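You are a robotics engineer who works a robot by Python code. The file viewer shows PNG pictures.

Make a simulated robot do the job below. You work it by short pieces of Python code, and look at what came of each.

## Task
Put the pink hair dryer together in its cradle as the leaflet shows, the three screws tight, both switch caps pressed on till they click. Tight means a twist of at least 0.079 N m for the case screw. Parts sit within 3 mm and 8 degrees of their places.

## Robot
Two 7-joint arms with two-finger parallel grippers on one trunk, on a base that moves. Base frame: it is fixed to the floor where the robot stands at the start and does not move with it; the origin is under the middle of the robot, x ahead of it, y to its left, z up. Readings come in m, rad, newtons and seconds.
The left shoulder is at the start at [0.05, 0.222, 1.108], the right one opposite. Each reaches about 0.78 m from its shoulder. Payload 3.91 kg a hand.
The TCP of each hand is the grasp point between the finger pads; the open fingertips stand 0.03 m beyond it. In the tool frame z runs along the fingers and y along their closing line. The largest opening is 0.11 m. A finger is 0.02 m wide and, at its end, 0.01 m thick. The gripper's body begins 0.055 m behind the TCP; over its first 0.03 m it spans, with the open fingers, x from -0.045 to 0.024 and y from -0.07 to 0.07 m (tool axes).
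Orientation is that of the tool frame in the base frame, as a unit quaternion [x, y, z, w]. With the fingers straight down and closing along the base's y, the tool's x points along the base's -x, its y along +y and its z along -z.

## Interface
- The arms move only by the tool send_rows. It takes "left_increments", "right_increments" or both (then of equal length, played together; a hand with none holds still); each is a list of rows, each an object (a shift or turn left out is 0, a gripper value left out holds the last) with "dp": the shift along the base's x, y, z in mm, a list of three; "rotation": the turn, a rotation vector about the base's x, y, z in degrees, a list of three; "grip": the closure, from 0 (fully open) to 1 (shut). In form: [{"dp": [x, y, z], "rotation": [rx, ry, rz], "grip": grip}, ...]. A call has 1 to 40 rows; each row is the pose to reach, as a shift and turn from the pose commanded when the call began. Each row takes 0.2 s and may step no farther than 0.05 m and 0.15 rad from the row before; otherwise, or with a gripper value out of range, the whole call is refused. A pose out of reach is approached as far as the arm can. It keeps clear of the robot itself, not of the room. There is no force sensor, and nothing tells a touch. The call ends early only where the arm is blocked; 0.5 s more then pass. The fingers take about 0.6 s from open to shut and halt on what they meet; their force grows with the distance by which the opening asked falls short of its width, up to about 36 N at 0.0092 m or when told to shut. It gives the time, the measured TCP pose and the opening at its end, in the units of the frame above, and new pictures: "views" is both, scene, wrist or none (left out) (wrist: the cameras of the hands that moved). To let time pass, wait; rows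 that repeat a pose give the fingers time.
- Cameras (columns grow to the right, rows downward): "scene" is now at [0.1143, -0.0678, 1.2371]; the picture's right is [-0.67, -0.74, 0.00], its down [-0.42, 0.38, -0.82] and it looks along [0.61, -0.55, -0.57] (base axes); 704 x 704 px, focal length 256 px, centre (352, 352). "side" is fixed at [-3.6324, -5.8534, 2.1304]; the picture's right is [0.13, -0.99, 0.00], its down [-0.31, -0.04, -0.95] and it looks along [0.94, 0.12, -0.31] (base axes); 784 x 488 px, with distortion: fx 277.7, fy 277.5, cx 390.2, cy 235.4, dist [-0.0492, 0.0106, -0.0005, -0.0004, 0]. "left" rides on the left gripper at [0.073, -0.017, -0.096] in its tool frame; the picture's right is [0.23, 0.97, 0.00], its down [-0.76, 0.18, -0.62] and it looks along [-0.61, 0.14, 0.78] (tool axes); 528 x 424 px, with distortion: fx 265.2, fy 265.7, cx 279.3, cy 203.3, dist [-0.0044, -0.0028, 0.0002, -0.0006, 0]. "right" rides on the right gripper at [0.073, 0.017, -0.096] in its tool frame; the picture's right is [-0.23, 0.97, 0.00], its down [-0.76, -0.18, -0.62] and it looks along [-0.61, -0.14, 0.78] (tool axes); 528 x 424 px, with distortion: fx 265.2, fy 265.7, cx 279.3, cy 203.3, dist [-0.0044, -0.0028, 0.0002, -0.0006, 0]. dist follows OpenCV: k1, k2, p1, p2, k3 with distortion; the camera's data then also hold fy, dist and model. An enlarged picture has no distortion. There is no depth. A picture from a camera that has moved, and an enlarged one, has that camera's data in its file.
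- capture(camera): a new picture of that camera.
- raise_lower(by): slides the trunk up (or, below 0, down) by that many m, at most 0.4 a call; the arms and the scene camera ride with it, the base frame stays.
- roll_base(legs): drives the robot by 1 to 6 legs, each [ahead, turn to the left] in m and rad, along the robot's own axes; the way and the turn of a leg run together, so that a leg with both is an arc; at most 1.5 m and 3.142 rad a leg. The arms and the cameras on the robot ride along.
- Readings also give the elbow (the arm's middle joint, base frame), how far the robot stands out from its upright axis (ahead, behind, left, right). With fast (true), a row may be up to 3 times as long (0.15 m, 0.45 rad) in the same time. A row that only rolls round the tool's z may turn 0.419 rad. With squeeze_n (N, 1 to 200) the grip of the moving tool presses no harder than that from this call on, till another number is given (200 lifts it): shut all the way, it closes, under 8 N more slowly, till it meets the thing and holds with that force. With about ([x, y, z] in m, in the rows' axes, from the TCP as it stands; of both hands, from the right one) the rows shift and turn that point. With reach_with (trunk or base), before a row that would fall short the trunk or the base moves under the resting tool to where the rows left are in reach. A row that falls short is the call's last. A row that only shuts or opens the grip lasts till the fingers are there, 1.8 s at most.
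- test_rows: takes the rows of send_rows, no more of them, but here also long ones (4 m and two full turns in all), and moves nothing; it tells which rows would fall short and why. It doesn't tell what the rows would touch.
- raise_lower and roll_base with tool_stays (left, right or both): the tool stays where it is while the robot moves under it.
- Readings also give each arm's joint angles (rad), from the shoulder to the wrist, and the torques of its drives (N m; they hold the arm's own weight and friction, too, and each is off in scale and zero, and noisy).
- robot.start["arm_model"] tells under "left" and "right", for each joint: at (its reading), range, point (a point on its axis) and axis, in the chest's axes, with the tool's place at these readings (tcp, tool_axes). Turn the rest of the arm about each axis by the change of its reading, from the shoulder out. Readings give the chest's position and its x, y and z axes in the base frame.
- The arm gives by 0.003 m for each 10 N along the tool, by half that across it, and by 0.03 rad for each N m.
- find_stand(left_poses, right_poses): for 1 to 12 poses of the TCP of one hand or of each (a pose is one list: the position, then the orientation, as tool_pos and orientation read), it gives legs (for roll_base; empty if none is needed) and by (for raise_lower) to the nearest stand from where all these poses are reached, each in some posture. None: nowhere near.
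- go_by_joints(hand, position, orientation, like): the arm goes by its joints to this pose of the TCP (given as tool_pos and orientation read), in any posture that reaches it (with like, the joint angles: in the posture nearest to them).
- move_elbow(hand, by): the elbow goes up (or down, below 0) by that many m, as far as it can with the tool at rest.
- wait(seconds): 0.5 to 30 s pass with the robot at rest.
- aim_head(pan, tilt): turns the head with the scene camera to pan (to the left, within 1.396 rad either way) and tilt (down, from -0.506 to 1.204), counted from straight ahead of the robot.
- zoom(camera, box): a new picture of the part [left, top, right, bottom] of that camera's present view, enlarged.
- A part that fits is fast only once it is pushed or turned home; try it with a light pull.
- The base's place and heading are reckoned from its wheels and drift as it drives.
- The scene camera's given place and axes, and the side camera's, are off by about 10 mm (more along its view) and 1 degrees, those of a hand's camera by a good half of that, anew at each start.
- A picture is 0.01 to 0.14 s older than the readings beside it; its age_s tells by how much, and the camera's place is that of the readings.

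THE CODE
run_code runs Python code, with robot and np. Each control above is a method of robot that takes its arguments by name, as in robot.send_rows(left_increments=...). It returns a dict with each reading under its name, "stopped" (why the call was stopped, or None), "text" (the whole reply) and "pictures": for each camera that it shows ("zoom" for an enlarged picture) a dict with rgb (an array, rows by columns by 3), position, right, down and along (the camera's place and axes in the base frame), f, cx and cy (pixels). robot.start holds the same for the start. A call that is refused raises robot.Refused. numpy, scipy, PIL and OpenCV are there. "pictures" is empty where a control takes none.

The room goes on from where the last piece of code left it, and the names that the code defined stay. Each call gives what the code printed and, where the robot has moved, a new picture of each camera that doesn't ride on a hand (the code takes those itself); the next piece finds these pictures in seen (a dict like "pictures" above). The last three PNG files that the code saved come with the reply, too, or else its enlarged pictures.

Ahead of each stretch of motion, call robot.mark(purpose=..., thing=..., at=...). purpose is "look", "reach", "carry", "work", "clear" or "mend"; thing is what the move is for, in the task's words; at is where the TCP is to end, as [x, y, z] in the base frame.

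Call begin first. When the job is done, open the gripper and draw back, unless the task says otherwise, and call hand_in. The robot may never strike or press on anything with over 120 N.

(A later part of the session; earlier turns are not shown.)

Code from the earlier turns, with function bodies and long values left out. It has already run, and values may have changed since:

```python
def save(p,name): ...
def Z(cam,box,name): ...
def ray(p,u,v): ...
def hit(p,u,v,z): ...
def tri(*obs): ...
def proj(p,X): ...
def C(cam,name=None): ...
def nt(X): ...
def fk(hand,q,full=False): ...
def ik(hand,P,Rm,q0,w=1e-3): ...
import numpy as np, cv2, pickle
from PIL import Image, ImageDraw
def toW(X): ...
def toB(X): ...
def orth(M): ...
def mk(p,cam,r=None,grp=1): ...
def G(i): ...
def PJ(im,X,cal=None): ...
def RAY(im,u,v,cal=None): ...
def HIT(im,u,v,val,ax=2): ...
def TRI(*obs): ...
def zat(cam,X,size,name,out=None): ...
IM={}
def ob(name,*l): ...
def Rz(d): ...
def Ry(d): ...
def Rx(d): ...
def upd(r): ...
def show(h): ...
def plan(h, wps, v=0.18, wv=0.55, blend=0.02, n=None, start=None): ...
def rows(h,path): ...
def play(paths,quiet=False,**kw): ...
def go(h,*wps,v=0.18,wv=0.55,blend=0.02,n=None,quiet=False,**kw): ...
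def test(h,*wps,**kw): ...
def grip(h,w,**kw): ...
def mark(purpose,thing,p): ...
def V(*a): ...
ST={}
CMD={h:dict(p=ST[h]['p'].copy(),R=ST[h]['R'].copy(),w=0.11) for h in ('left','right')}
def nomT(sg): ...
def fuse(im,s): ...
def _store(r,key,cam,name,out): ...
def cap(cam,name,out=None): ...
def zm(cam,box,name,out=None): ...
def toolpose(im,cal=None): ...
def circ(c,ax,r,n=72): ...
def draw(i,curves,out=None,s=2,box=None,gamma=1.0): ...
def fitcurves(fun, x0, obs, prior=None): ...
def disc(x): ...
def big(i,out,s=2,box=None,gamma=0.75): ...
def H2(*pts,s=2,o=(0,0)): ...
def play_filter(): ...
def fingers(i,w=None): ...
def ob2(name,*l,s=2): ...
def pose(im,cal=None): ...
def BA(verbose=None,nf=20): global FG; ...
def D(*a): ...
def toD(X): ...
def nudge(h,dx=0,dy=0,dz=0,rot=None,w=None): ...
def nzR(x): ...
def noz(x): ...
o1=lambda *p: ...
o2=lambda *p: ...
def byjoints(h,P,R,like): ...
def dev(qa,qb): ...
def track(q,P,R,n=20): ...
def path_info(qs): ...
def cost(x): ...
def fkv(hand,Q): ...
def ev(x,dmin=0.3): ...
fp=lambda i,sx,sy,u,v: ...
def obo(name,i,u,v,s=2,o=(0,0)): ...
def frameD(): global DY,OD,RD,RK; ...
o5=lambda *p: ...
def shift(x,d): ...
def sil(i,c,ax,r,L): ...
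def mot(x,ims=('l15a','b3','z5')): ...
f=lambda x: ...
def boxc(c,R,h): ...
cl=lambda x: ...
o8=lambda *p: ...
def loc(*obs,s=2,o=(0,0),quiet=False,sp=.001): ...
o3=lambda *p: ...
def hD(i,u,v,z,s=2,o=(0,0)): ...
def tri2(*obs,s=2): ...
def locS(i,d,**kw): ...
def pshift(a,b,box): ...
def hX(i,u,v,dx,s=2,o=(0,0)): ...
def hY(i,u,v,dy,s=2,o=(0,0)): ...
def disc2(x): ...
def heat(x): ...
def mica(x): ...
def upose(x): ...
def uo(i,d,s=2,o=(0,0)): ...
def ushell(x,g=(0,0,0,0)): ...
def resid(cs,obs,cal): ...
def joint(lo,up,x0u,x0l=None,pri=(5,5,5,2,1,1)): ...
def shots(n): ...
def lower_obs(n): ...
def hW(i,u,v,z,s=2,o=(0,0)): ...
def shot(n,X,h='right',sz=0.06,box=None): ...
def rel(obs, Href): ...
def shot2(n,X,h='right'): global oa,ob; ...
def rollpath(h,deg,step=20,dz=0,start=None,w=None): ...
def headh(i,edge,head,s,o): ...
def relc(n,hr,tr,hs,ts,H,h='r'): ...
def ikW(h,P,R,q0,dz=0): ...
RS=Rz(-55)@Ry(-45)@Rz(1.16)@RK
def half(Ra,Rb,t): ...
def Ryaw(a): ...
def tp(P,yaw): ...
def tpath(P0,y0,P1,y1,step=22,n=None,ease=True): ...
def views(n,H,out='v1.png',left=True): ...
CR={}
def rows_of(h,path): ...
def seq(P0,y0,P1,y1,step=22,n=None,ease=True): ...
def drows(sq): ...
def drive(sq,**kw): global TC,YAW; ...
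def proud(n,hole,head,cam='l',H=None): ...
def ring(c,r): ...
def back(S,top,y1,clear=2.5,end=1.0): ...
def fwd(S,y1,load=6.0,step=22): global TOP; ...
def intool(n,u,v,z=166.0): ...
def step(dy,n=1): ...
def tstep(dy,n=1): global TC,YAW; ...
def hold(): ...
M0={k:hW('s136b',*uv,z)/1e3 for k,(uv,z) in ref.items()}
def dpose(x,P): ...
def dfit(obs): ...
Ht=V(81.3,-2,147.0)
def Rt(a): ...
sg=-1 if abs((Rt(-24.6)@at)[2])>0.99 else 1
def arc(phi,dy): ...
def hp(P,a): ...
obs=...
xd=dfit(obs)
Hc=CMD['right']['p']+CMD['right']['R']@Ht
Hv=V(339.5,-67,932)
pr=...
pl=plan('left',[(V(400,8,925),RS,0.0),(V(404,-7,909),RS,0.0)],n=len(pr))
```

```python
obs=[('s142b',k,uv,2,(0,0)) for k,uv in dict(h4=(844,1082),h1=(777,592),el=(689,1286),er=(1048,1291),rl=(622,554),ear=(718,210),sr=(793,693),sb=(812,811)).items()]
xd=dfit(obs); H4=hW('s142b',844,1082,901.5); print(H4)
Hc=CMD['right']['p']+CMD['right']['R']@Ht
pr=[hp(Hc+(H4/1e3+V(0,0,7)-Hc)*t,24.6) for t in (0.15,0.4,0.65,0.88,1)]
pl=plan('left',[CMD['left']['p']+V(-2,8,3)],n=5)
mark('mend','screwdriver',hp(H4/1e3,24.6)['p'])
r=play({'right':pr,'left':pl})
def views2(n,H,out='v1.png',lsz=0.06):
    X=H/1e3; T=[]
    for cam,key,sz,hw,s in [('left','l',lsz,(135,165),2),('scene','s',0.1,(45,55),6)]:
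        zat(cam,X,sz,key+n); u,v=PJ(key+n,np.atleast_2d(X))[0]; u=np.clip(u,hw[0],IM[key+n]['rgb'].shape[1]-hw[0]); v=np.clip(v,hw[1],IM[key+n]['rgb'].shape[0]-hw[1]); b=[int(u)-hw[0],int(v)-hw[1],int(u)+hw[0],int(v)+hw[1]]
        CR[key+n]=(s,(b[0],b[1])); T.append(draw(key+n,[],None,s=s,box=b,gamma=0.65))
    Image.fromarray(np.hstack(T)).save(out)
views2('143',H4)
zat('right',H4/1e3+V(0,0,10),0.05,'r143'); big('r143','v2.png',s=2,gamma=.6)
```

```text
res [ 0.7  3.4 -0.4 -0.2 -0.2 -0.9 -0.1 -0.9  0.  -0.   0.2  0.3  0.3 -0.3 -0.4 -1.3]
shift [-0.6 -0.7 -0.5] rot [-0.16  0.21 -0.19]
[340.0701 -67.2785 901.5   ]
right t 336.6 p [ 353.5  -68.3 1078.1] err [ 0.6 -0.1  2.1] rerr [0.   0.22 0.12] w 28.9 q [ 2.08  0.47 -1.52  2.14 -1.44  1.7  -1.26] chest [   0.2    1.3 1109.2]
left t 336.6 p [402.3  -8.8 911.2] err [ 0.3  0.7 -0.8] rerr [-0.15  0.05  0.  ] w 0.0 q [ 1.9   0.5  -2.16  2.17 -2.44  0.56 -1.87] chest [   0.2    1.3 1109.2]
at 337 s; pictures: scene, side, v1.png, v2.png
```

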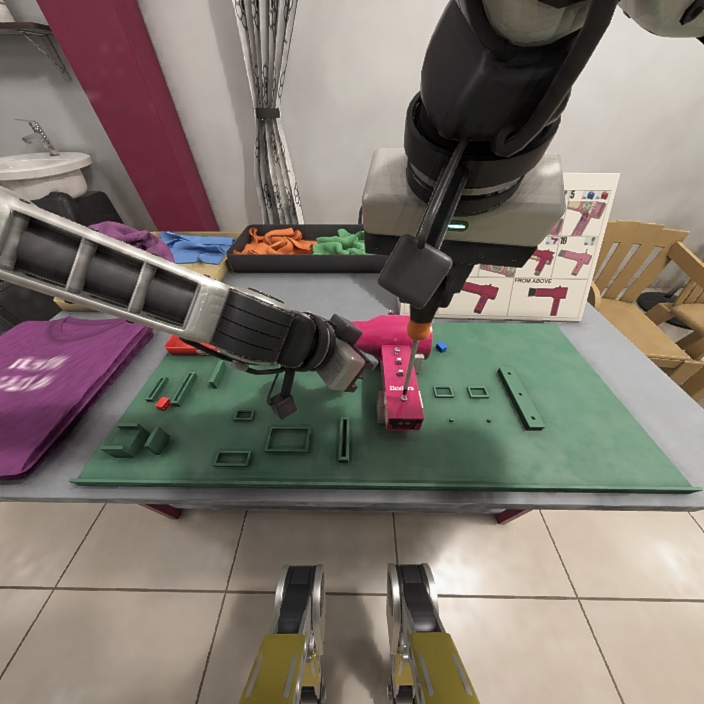

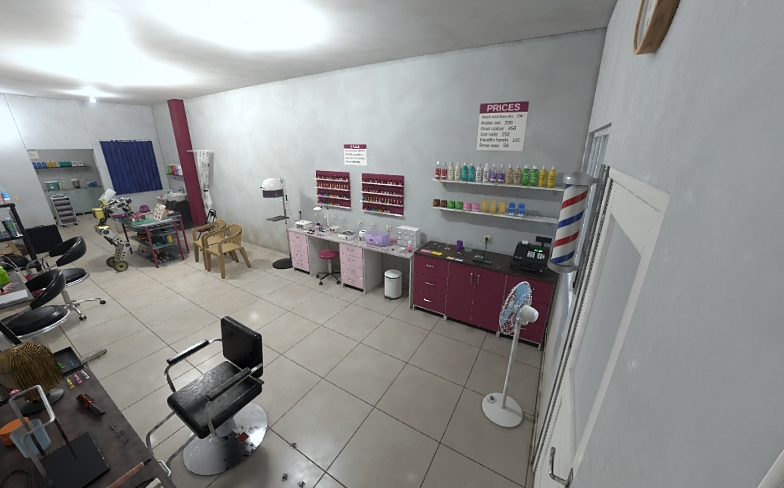

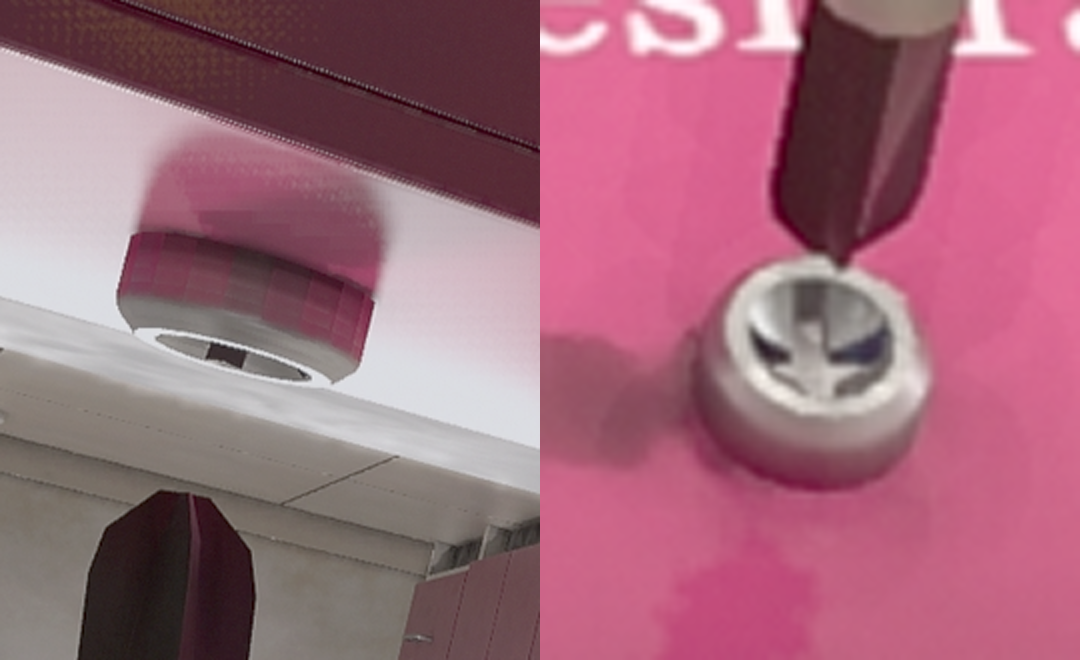

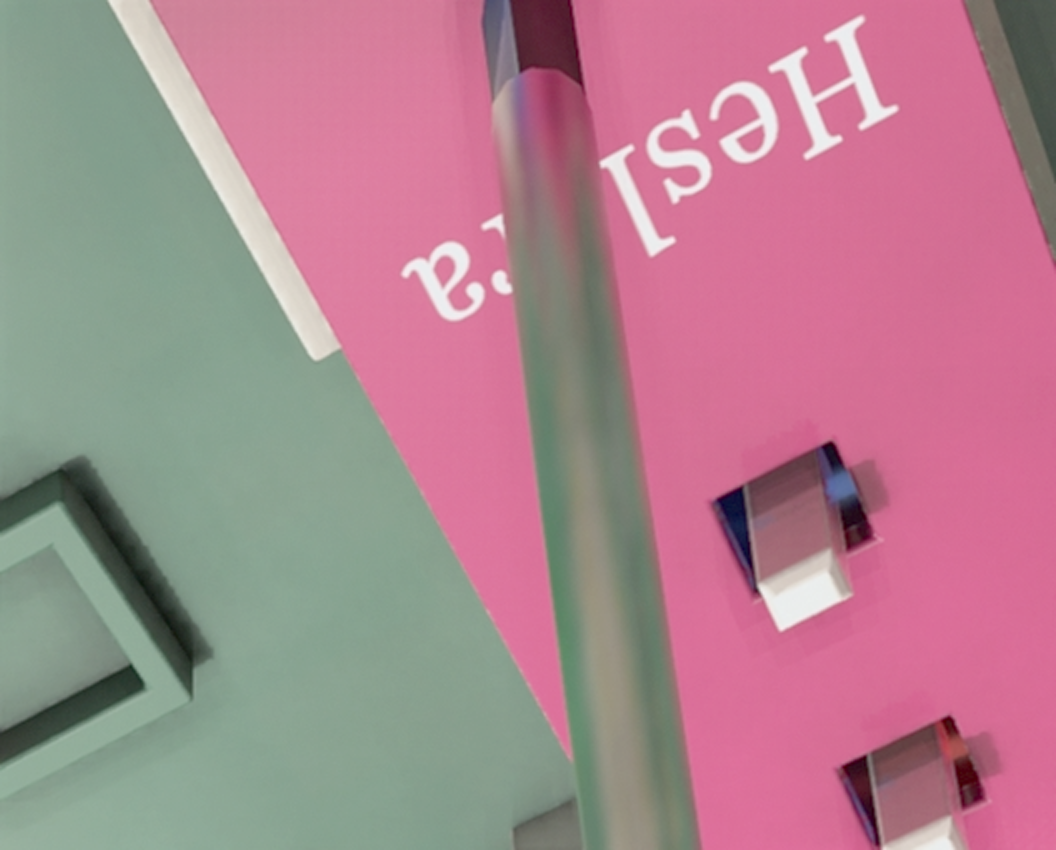

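```python
def rel2(n,hl,tl,hs,ts,H):
    d=rel([('l'+n,hl,tl)+CR['l'+n],('s'+n,(hs[0]-540,hs[1]),(ts[0]-540,ts[1]))+CR['s'+n]],H/1e3); print('tip-head',d.round(2)); return d
d=rel2('143',(233,357),(182,496),(821,335),(846,238),H4)
zat('scene',V(345,-68,1000),0.12,'s143j'); cap('right','R143'); pR,RR=toolpose('R143')
tipW=H4/1e3+V(*d); tt=RR.T@(tipW-pR); print('tip in tool',tt*1e3)
draw('s143j',[np.array([tipW,tipW+V(0,0,102)]),tipW+V(0,0,102)],'v1.png',s=2,gamma=.7)
zat('right',tipW+V(0,0,102),0.07,'r143j'); draw('r143j',[np.array([tipW,tipW+V(0,0,206)]),tipW+V(0,0,102),ring(tipW+V(0,0,108),13)],'v2.png',s=2,gamma=.7)
zat('left',tipW+V(0,0,10),0.08,'l143j'); draw('l143j',[np.array([tipW,tipW+V(0,0,102)])],'v3.png',s=2,gamma=.7)
```

```text
tip-head [-0.5   0.02  6.62]
tip in tool [ 82.6232  -2.1106 148.4561]
at 337 s; pictures: v1.png, v2.png, v3.png
```

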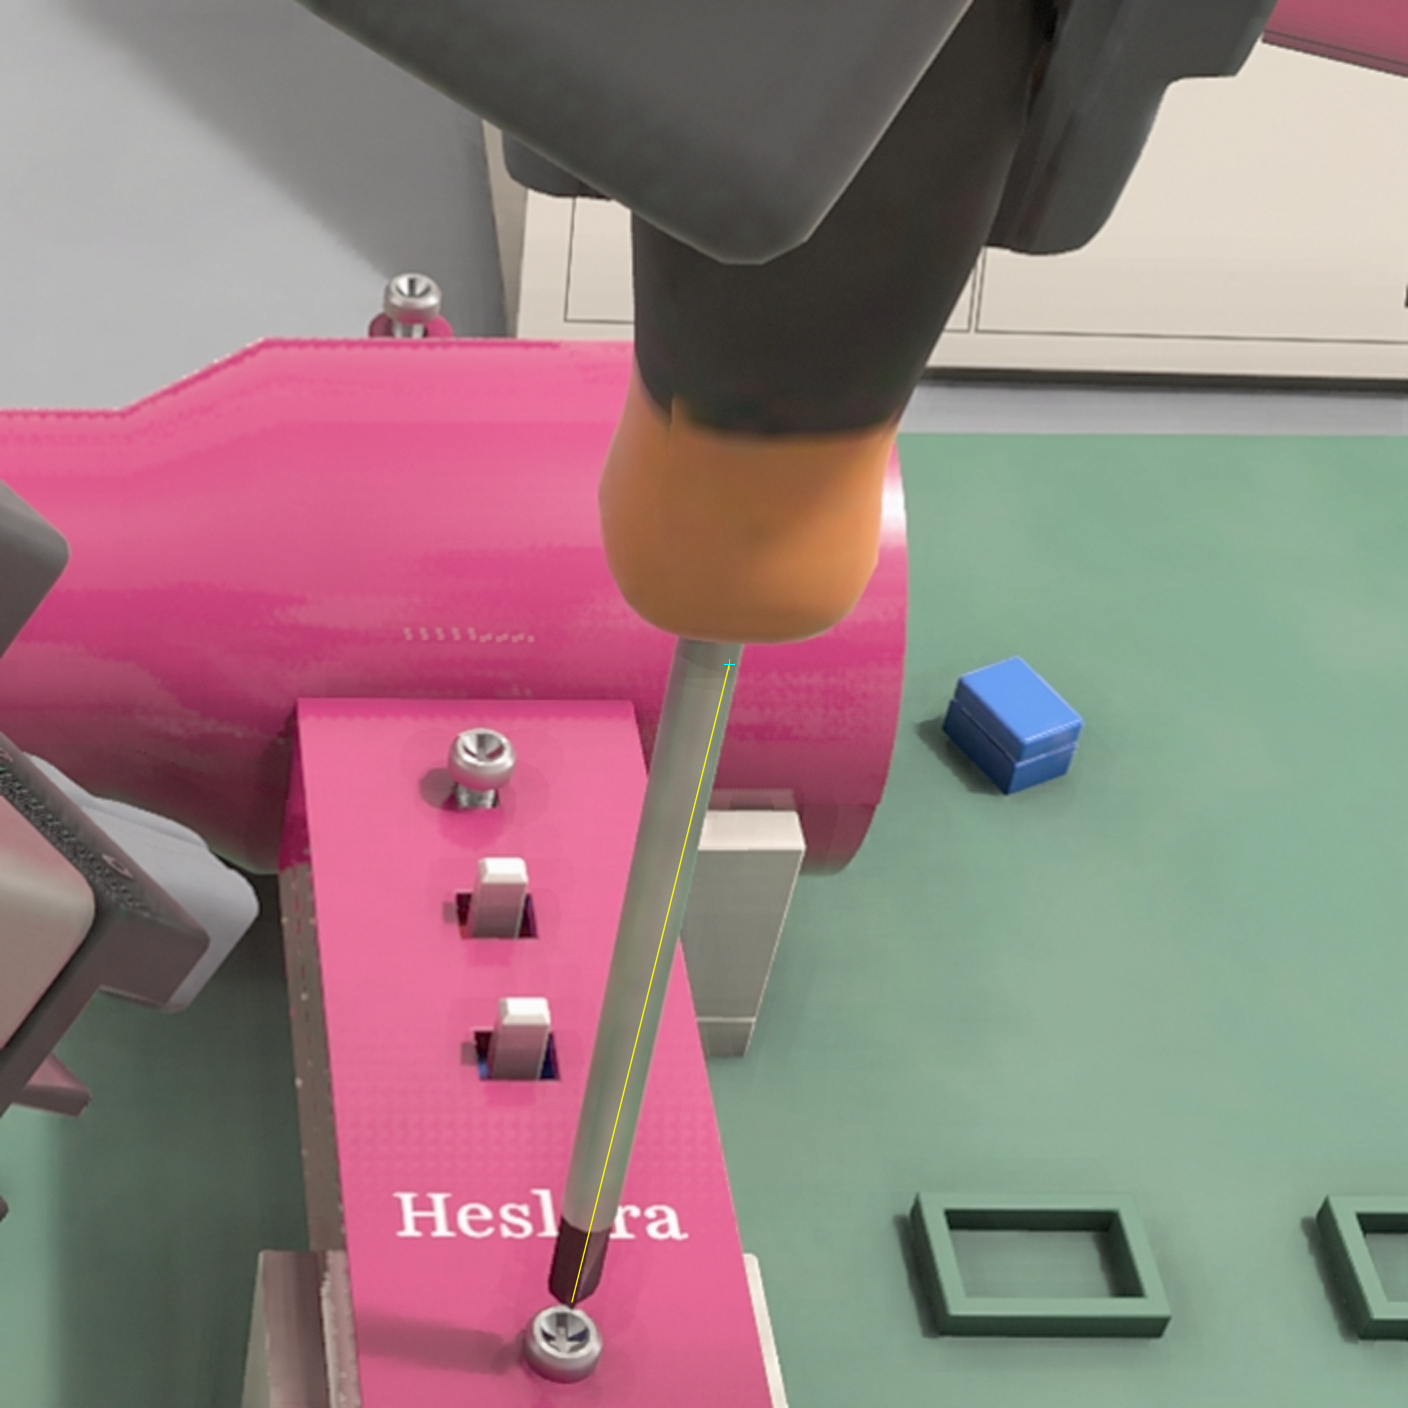

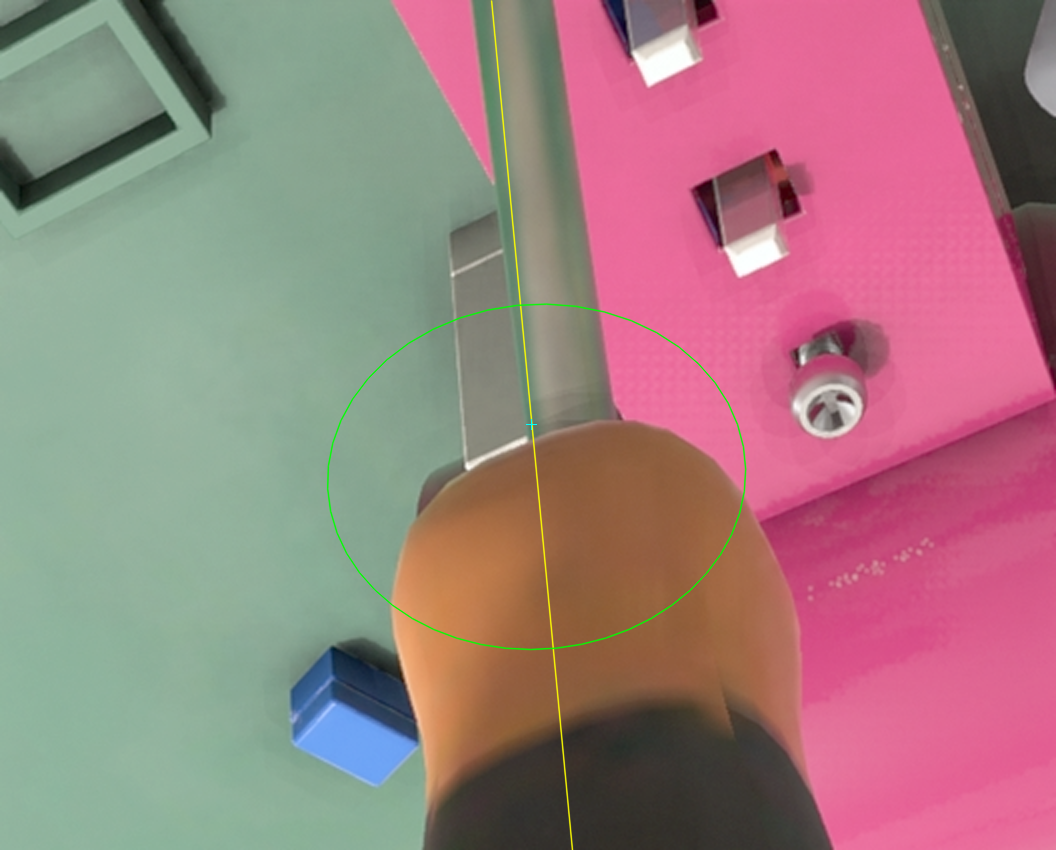

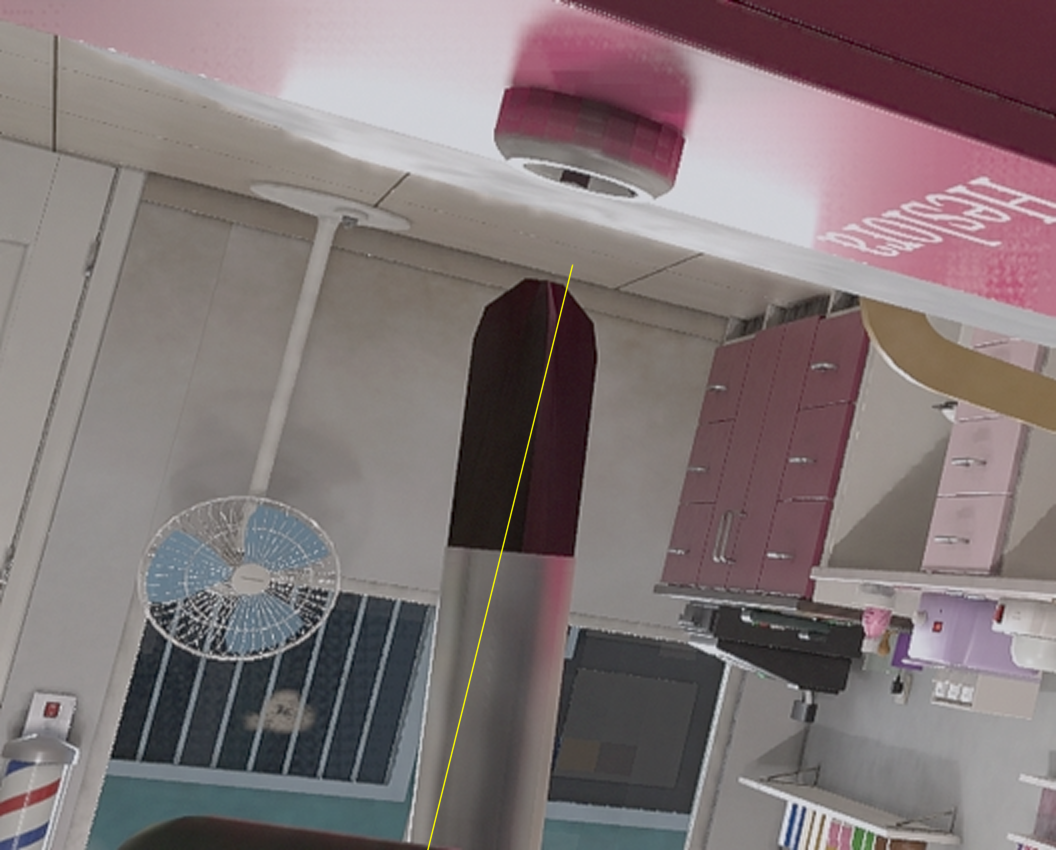

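```python
def plane_n(i,p1,p2,s=2):
    a=RAY(i,*H2(p1,s=s)[0])[1]; b=RAY(i,*H2(p2,s=s)[0])[1]; n=np.cross(a,b); return n/np.linalg.norm(n)
N=np.array([plane_n('l143j',(536,310),(479,850)),plane_n('s143j',(587,1225),(710,645)),plane_n('r143j',(513,0),(570,400))])
u_,s_,vt=np.linalg.svd(N); ax=vt[-1]*np.sign(vt[-1][2]); print('axis up',ax.round(4),s_, np.degrees(ax[:2]/ax[2]))
at=-RR.T@ax; print('in tool',at.round(4),np.degrees(np.arctan2(at[0],at[2])))
L=tt[0]/at[0]; piv=tt-at*L; print('pivot',piv*1e3,'L',L*1e3)
draw('r143j',[np.array([tipW,tipW+ax*0.206]),tipW+ax*0.102,ring(tipW+ax*0.108,13)],'v2.png',s=2,gamma=.7)
draw('R143',[np.array([tipW,tipW+ax*0.206]),tipW+ax*0.102,tipW+ax*0.188,pR]+fingers('R143'),'v1.png',s=3,box=[180,0,400,300],gamma=.7)
```

```text
axis up [ 0.1129 -0.0171  0.9935] [1.5141 0.8411 0.0004] [ 6.5137 -0.9864]
in tool [ 0.5138 -0.0086  0.8578] 30.92159001646804
pivot [ 0.     -0.7228 10.5208] L 160.79384508346112
at 337 s; pictures: v2.png, v1.png
```

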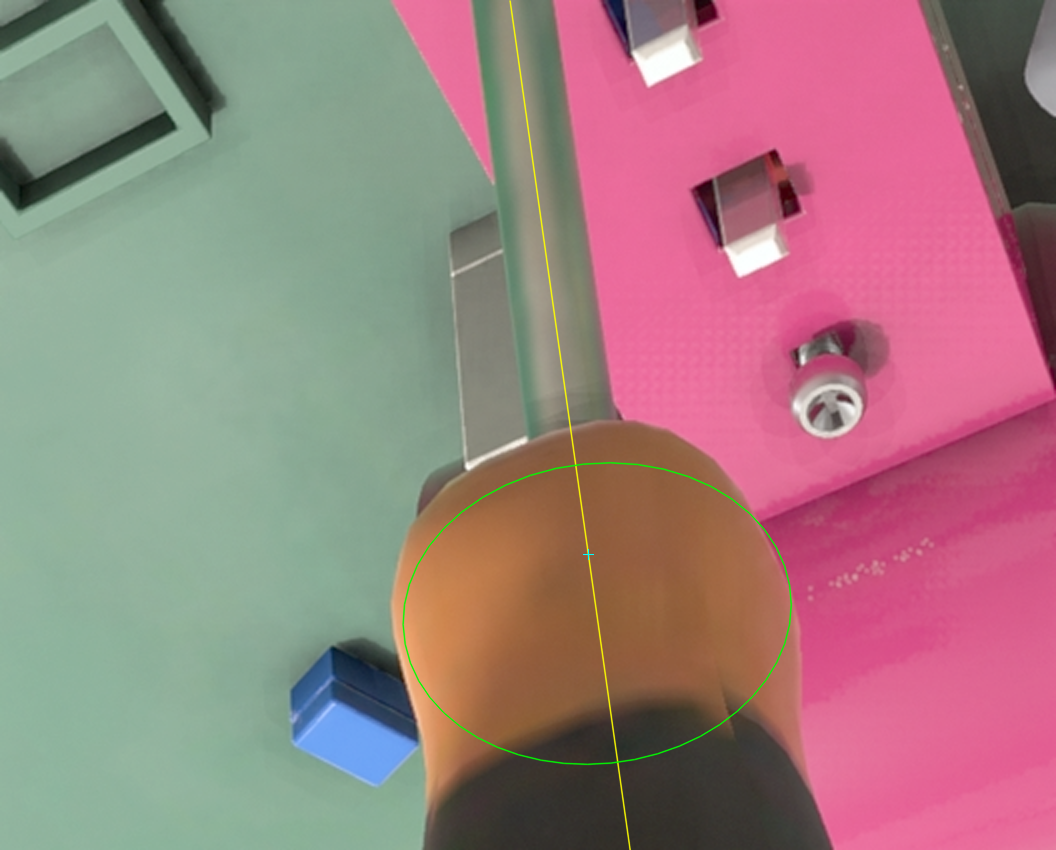

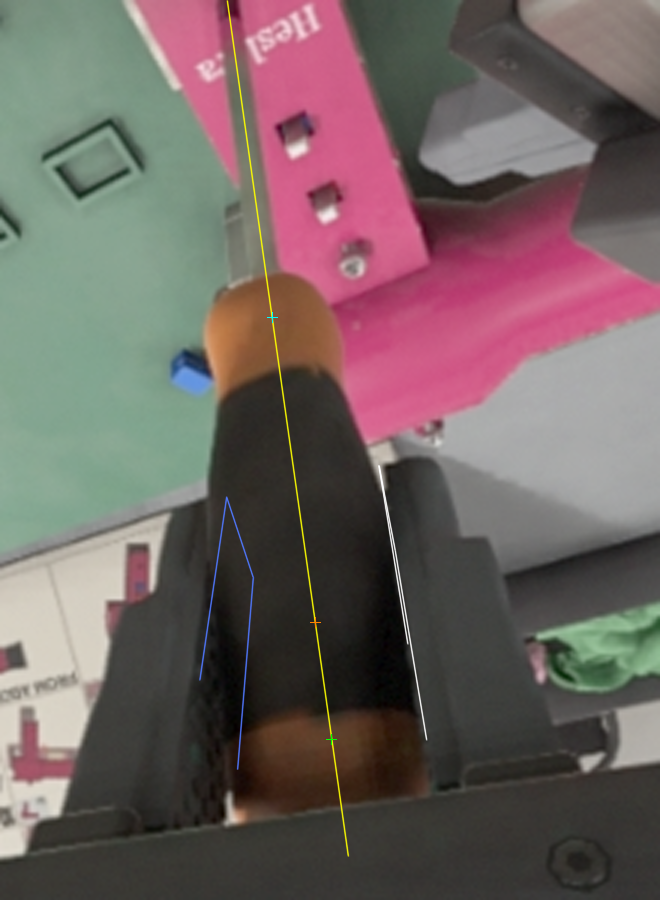

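```python
TH=30.4; Tt=tt.copy(); c=CMD['right']; Tc=c['p']+c['R']@Tt
S4=Tc-V(*d)   # commanded tip point at the head's top centre
def hq(P,a): R=Rt(sg*a); return dict(p=P-R@Tt,R=R,w=0.0)
pr=[hq(Tc+(S4+V(0,0,1.0)-Tc)*t,24.6+(TH-24.6)*t) for t in (0.2,0.5,0.8,1)]
r=play({'right':pr})
views2('144',H4)
```

```text
right t 337.8 p [ 336.6  -65.8 1072.2] err [-0.  -1.5  1.3] rerr [ 0.2  -0.16 -0.05] w 28.9 q [ 2.11  0.43 -1.53  2.24 -1.5   1.7  -1.13] chest [   0.1    1.2 1109.1]
at 338 s; pictures: scene, side, v1.png
```

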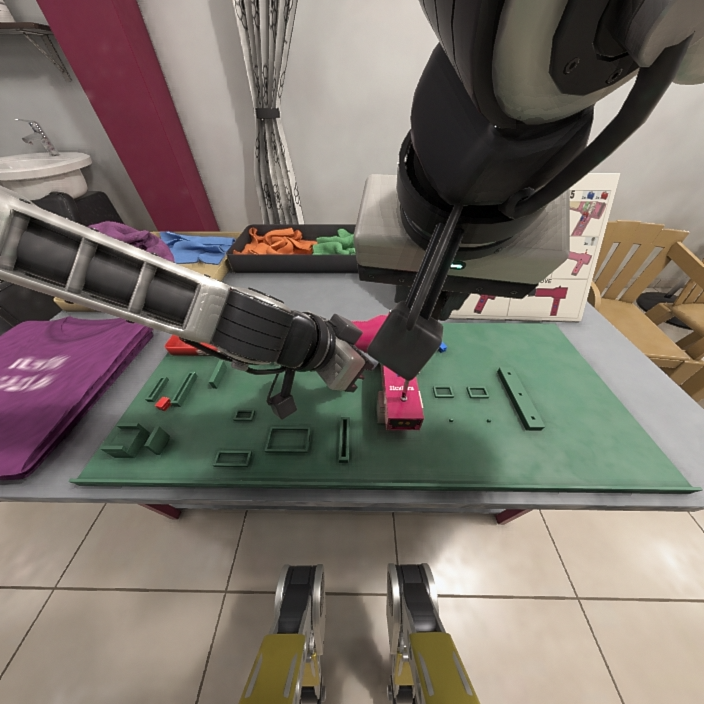

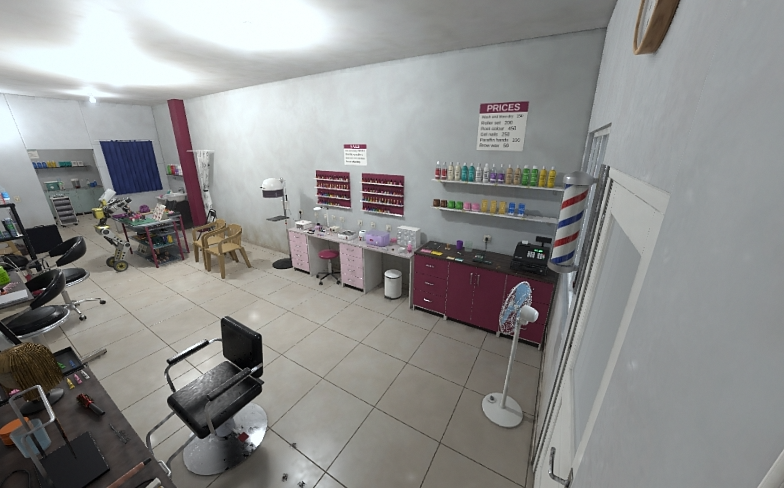

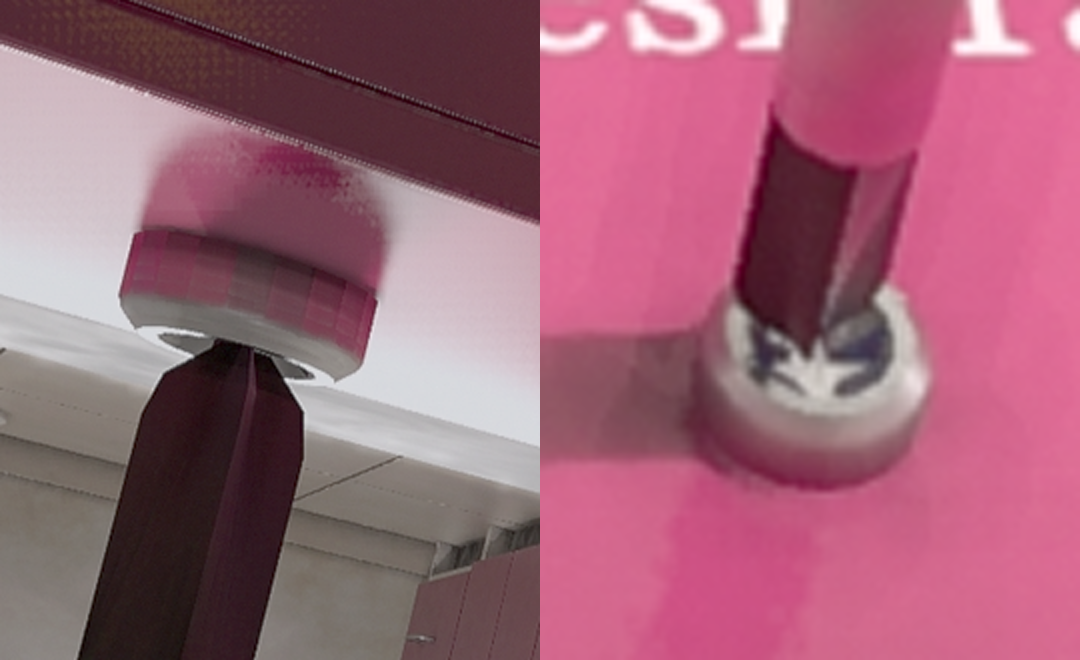

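```python
c=CMD['right']; Tc=c['p']+c['R']@Tt
r=play({'right':[hq(Tc+V(0,-0.2,-5.5*t),TH) for t in (0.33,0.67,1)]})
print(ST['right']['tq'])
PV=V(0,-0.7,7.7); c=CMD['right']; PW=c['p']+c['R']@PV; print('pivot',PW*1e3,'tip',(c['p']+c['R']@Tt)*1e3)
def hv(a,dz=0): R=Rt(sg*a); return dict(p=PW+V(0,0,dz)-R@PV,R=R,w=0.0)
pr=[hv(TH)]+[hv(TH-15*t,-0.7*t) for t in np.linspace(0,1,7)[1:]]
r=play({'right':pr},squeeze_n=14); print(ST['right']['tq'])
views2('145',H4); cap('right','R145'); big('R145','v2.png',s=3,box=[180,0,400,300],gamma=.7)
```

```text
right t 338.7 p [ 336.1  -65.4 1068.6] err [-0.5 -0.9  3.2] rerr [ 0.06 -0.17  0.03] w 28.9 q [ 2.11  0.43 -1.54  2.25 -1.51  1.7  -1.12] chest [  -0.2    1.3 1109.3]
[ 7.22 -0.67  2.43 -1.6   0.03 -0.26  0.09]
pivot [ 340.3196  -66.1039 1058.7191] tip [339.9656 -67.4698 895.505 ]
right t 340.4 p [ 339.2  -65.2 1068.4] err [ 0.7 -0.2  3. ] rerr [-0.39 -0.68 -0.06] w 29.3 q [ 2.03  0.48 -1.49  2.11 -1.34  1.69 -1.28] chest [  -0.     1.3 1109.2]
[ 7.72 -0.47  3.58 -1.97  0.46 -0.84  0.03]
at 340 s; pictures: scene, side, v1.png, v2.png
```

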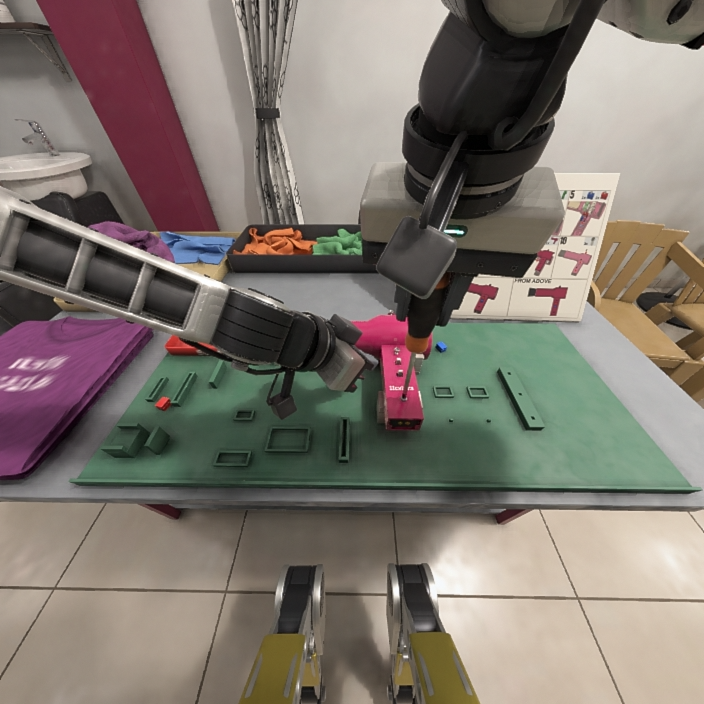

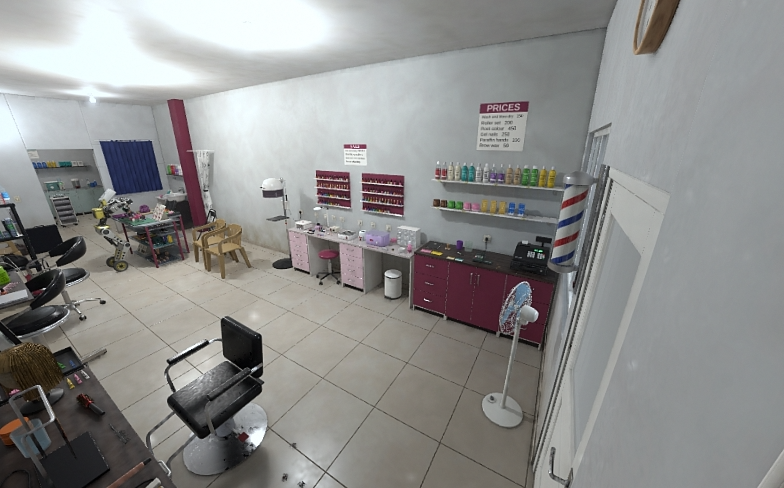

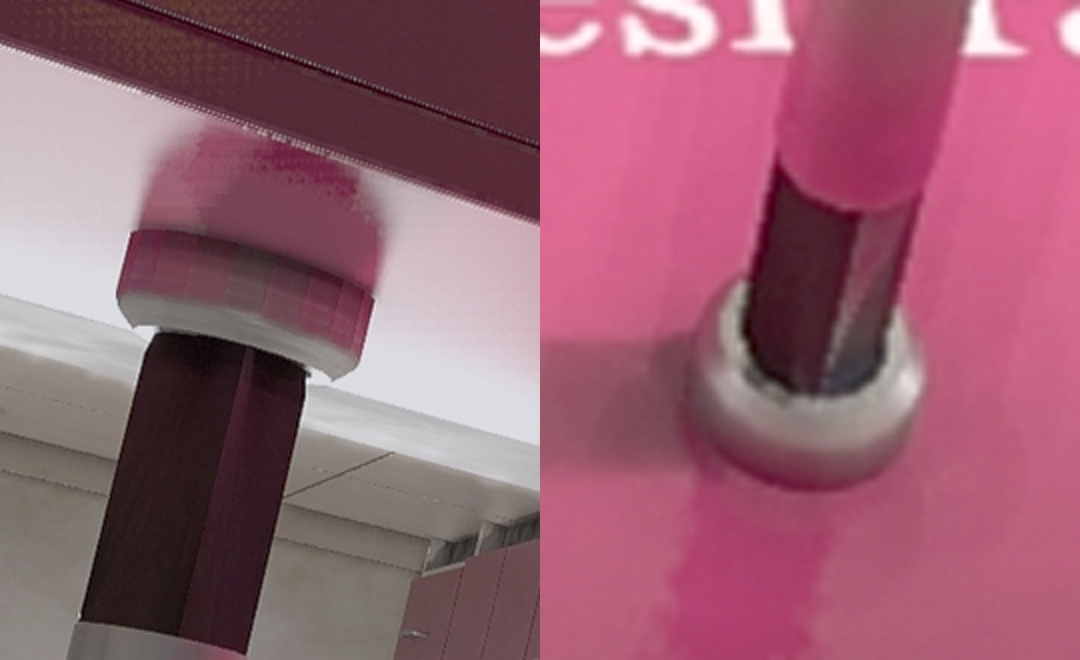

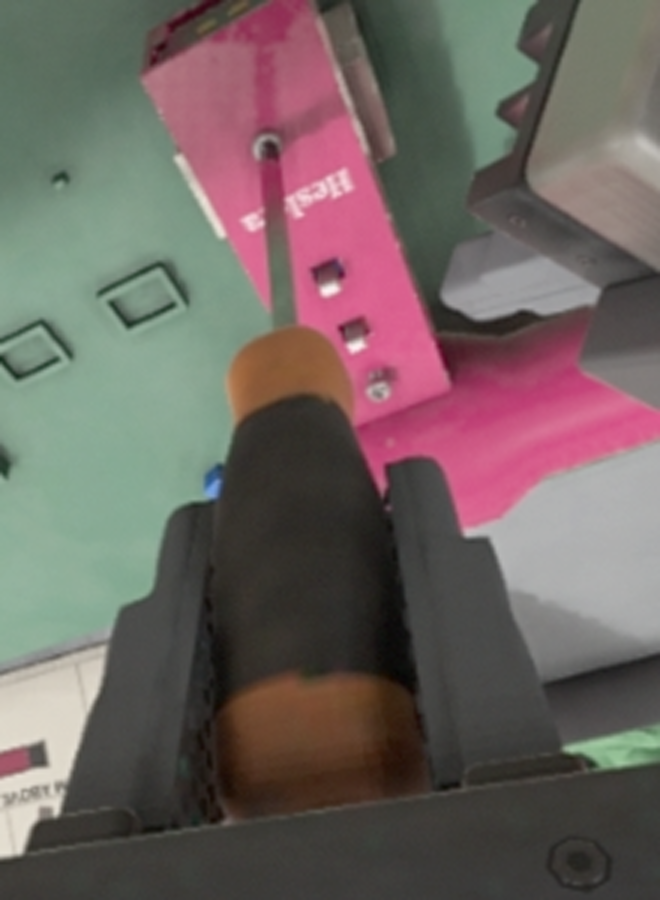

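```python
pr=[hv(TH-15+(-1.0-(TH-15))*t,-0.7-0.7*t) for t in np.linspace(0,1,8)[1:]]
r=play({'right':pr}); print(ST['right']['tq'])
r=play({'right':[hv(0,-1.4),hv(0,-1.4)]},squeeze_n=200); print(ST['right']['tq'])
def views3(n,H,out='v1.png',lsz=0.06,left=True):
    X=H/1e3; T=[]
    for cam,key,sz,hw,s in ([('left','l',lsz,(135,165),2)] if left else [])+[('scene','s',0.1,(45,55),6),('right','r',0.05,(54,66),5)]:
        zat(cam,X,sz,key+n); u,v=PJ(key+n,np.atleast_2d(X))[0]; u=np.clip(u,hw[0],IM[key+n]['rgb'].shape[1]-hw[0]); v=np.clip(v,hw[1],IM[key+n]['rgb'].shape[0]-hw[1]); b=[int(u)-hw[0],int(v)-hw[1],int(u)+hw[0],int(v)+hw[1]]
        CR[key+n]=(s,(b[0],b[1])); T.append(draw(key+n,[],None,s=s,box=b,gamma=0.65))
    if not left: T=[np.zeros_like(T[0])]+T
    Image.fromarray(np.hstack(T)).save(out)
views3('146',H4)
cap('right','R146'); a=draw('R134',[],None,s=4,box=[220,80,350,290],gamma=.7); b=draw('R146',[],None,s=4,box=[220,80,350,290],gamma=.7)
Image.fromarray(np.hstack([a,b])).save('v2.png')
```

```text
right t 342.1 p [ 342.4  -66.  1068.1] err [ 1.8 -0.6  3.1] rerr [-0.39 -0.41  0.22] w 29.2 q [ 1.96  0.5  -1.47  1.94 -1.14  1.71 -1.43] chest [   0.1    1.2 1108.8]
[ 9.33 -0.14  4.35 -1.73  0.51 -0.56 -0.08]
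right t 342.6 p [ 341.1  -64.8 1068.7] err [0.6 0.6 3.7] rerr [-0.45 -0.15  0.11] w 29.0 q [ 1.96  0.5  -1.48  1.95 -1.15  1.71 -1.42] chest [  -0.3    1.4 1108.8]
[ 9.94 -0.8   3.9  -1.99  0.09 -0.3  -0.07]
at 343 s; pictures: scene, side, v1.png, v2.png
```

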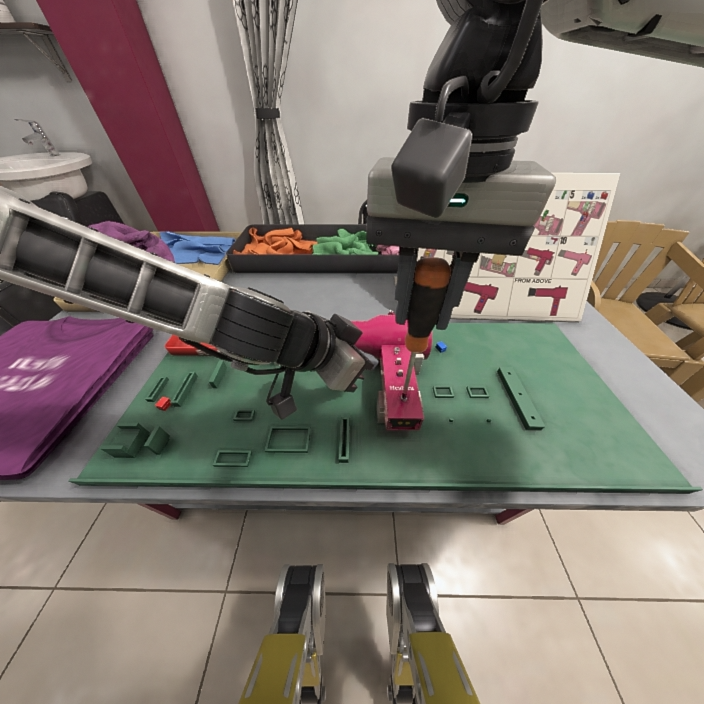

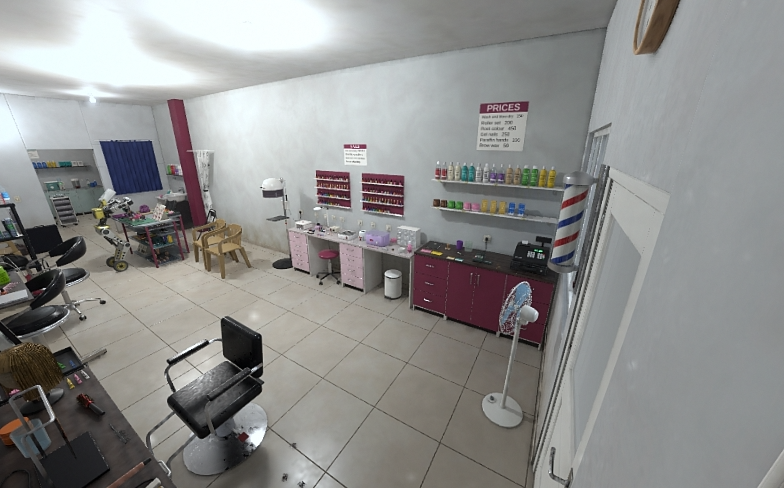

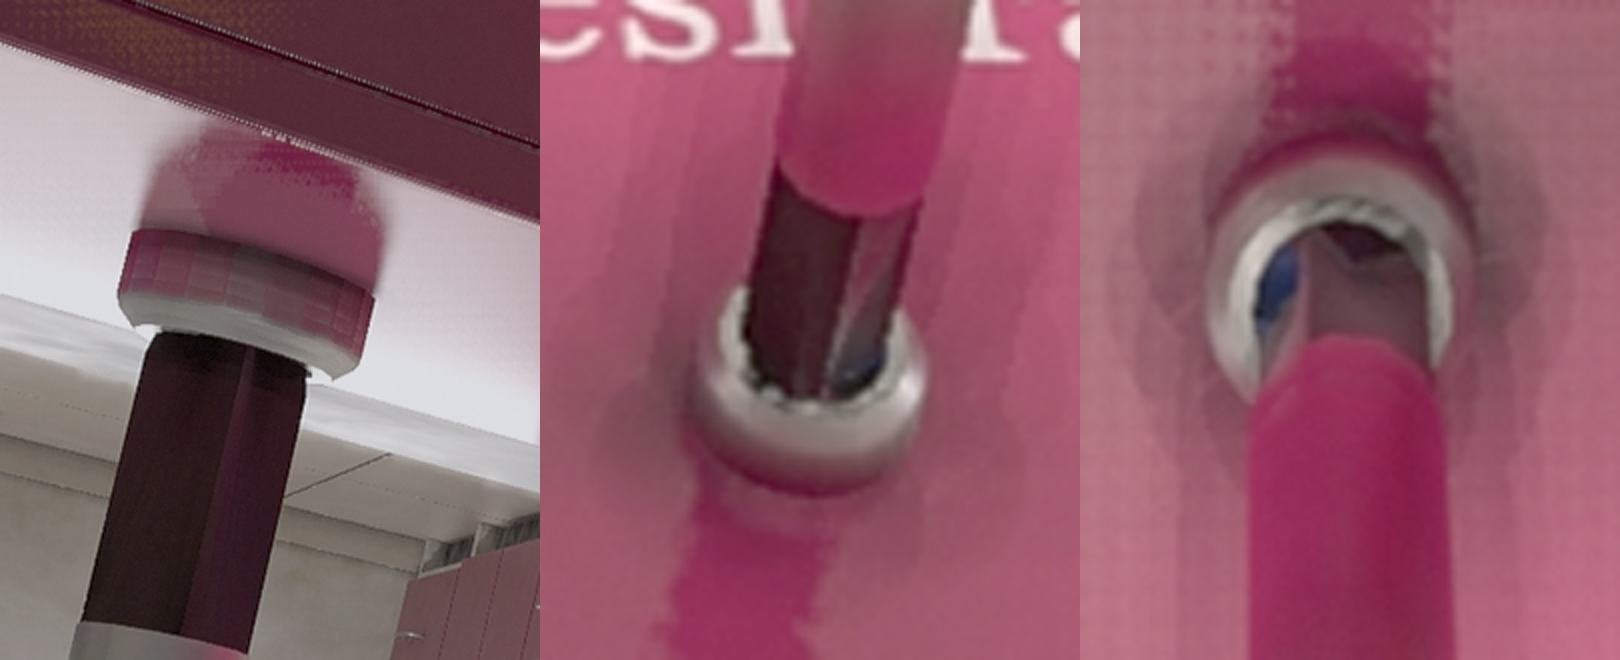

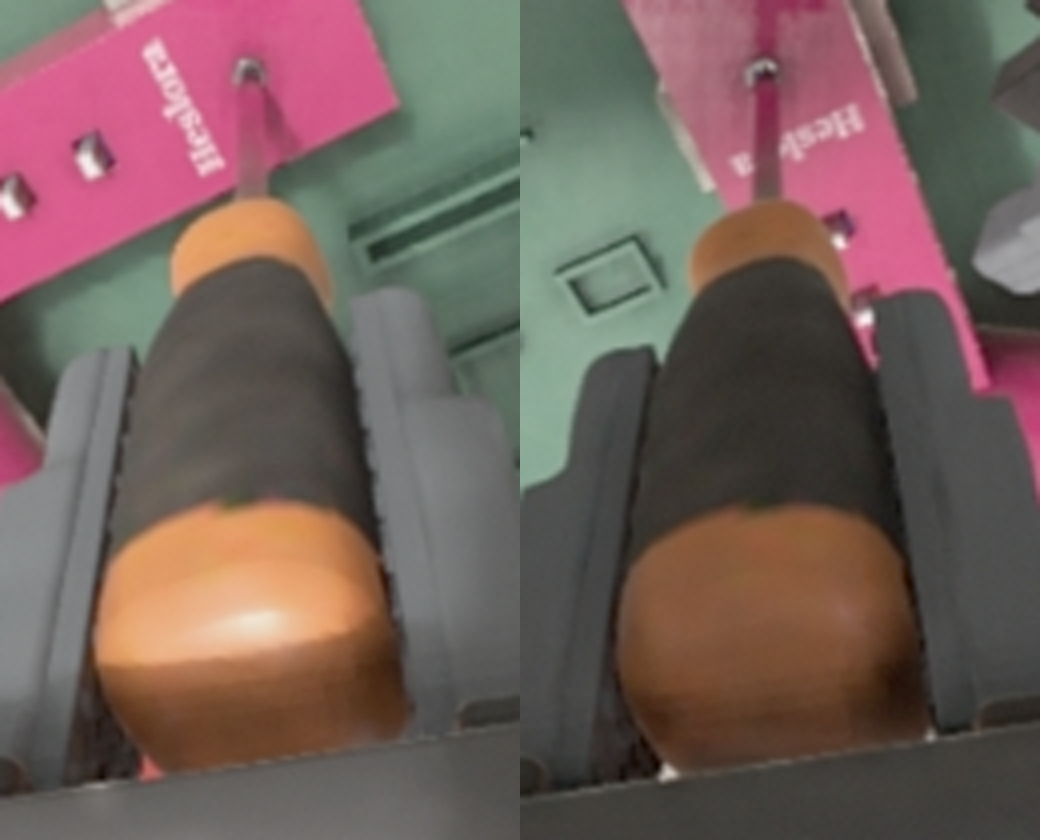

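```python
ht=intool('146',1341,287,166.8); print(ht)
TIP=V(ht[0]-0.1,ht[1],169.5); YAW=-13.; c=CMD['right']; print(np.abs(c['R']-Ryaw(YAW)).max()); TC=c['p']+c['R']@TIP; print(TC*1e3)
mark('work','lower handle screw',c['p'])
TC0=TC.copy()
r=drive(seq(TC,YAW,TC+V(0,-0.5,-1.0),-24,n=3,ease=False))
t=tstep(5); t2=hold()
views3('147',H4)
```

```text
[  1.91  -0.82 166.8 ]
0.0
[338.5293 -65.8119 895.5191]
right t 343.7 p [ 341.1  -66.9 1067.3] err [ 0.6 -0.6  3.3] rerr [-0.46  0.12  0.44] w 29.0 q [ 1.97  0.5  -1.49  1.95 -1.14  1.7  -1.24] chest [  -0.3    1.4 1108.9]
tq [ 8.66 -0.24  3.62 -1.81 -0.04 -0.67  0.14]
yaw -29.0 tq7 0.2 rerr [-0.23  0.01  0.82] zerr 3.3 w 29.0 None
tq7 0.15 q7 -1.164
at 345 s; pictures: scene, side, v1.png
```

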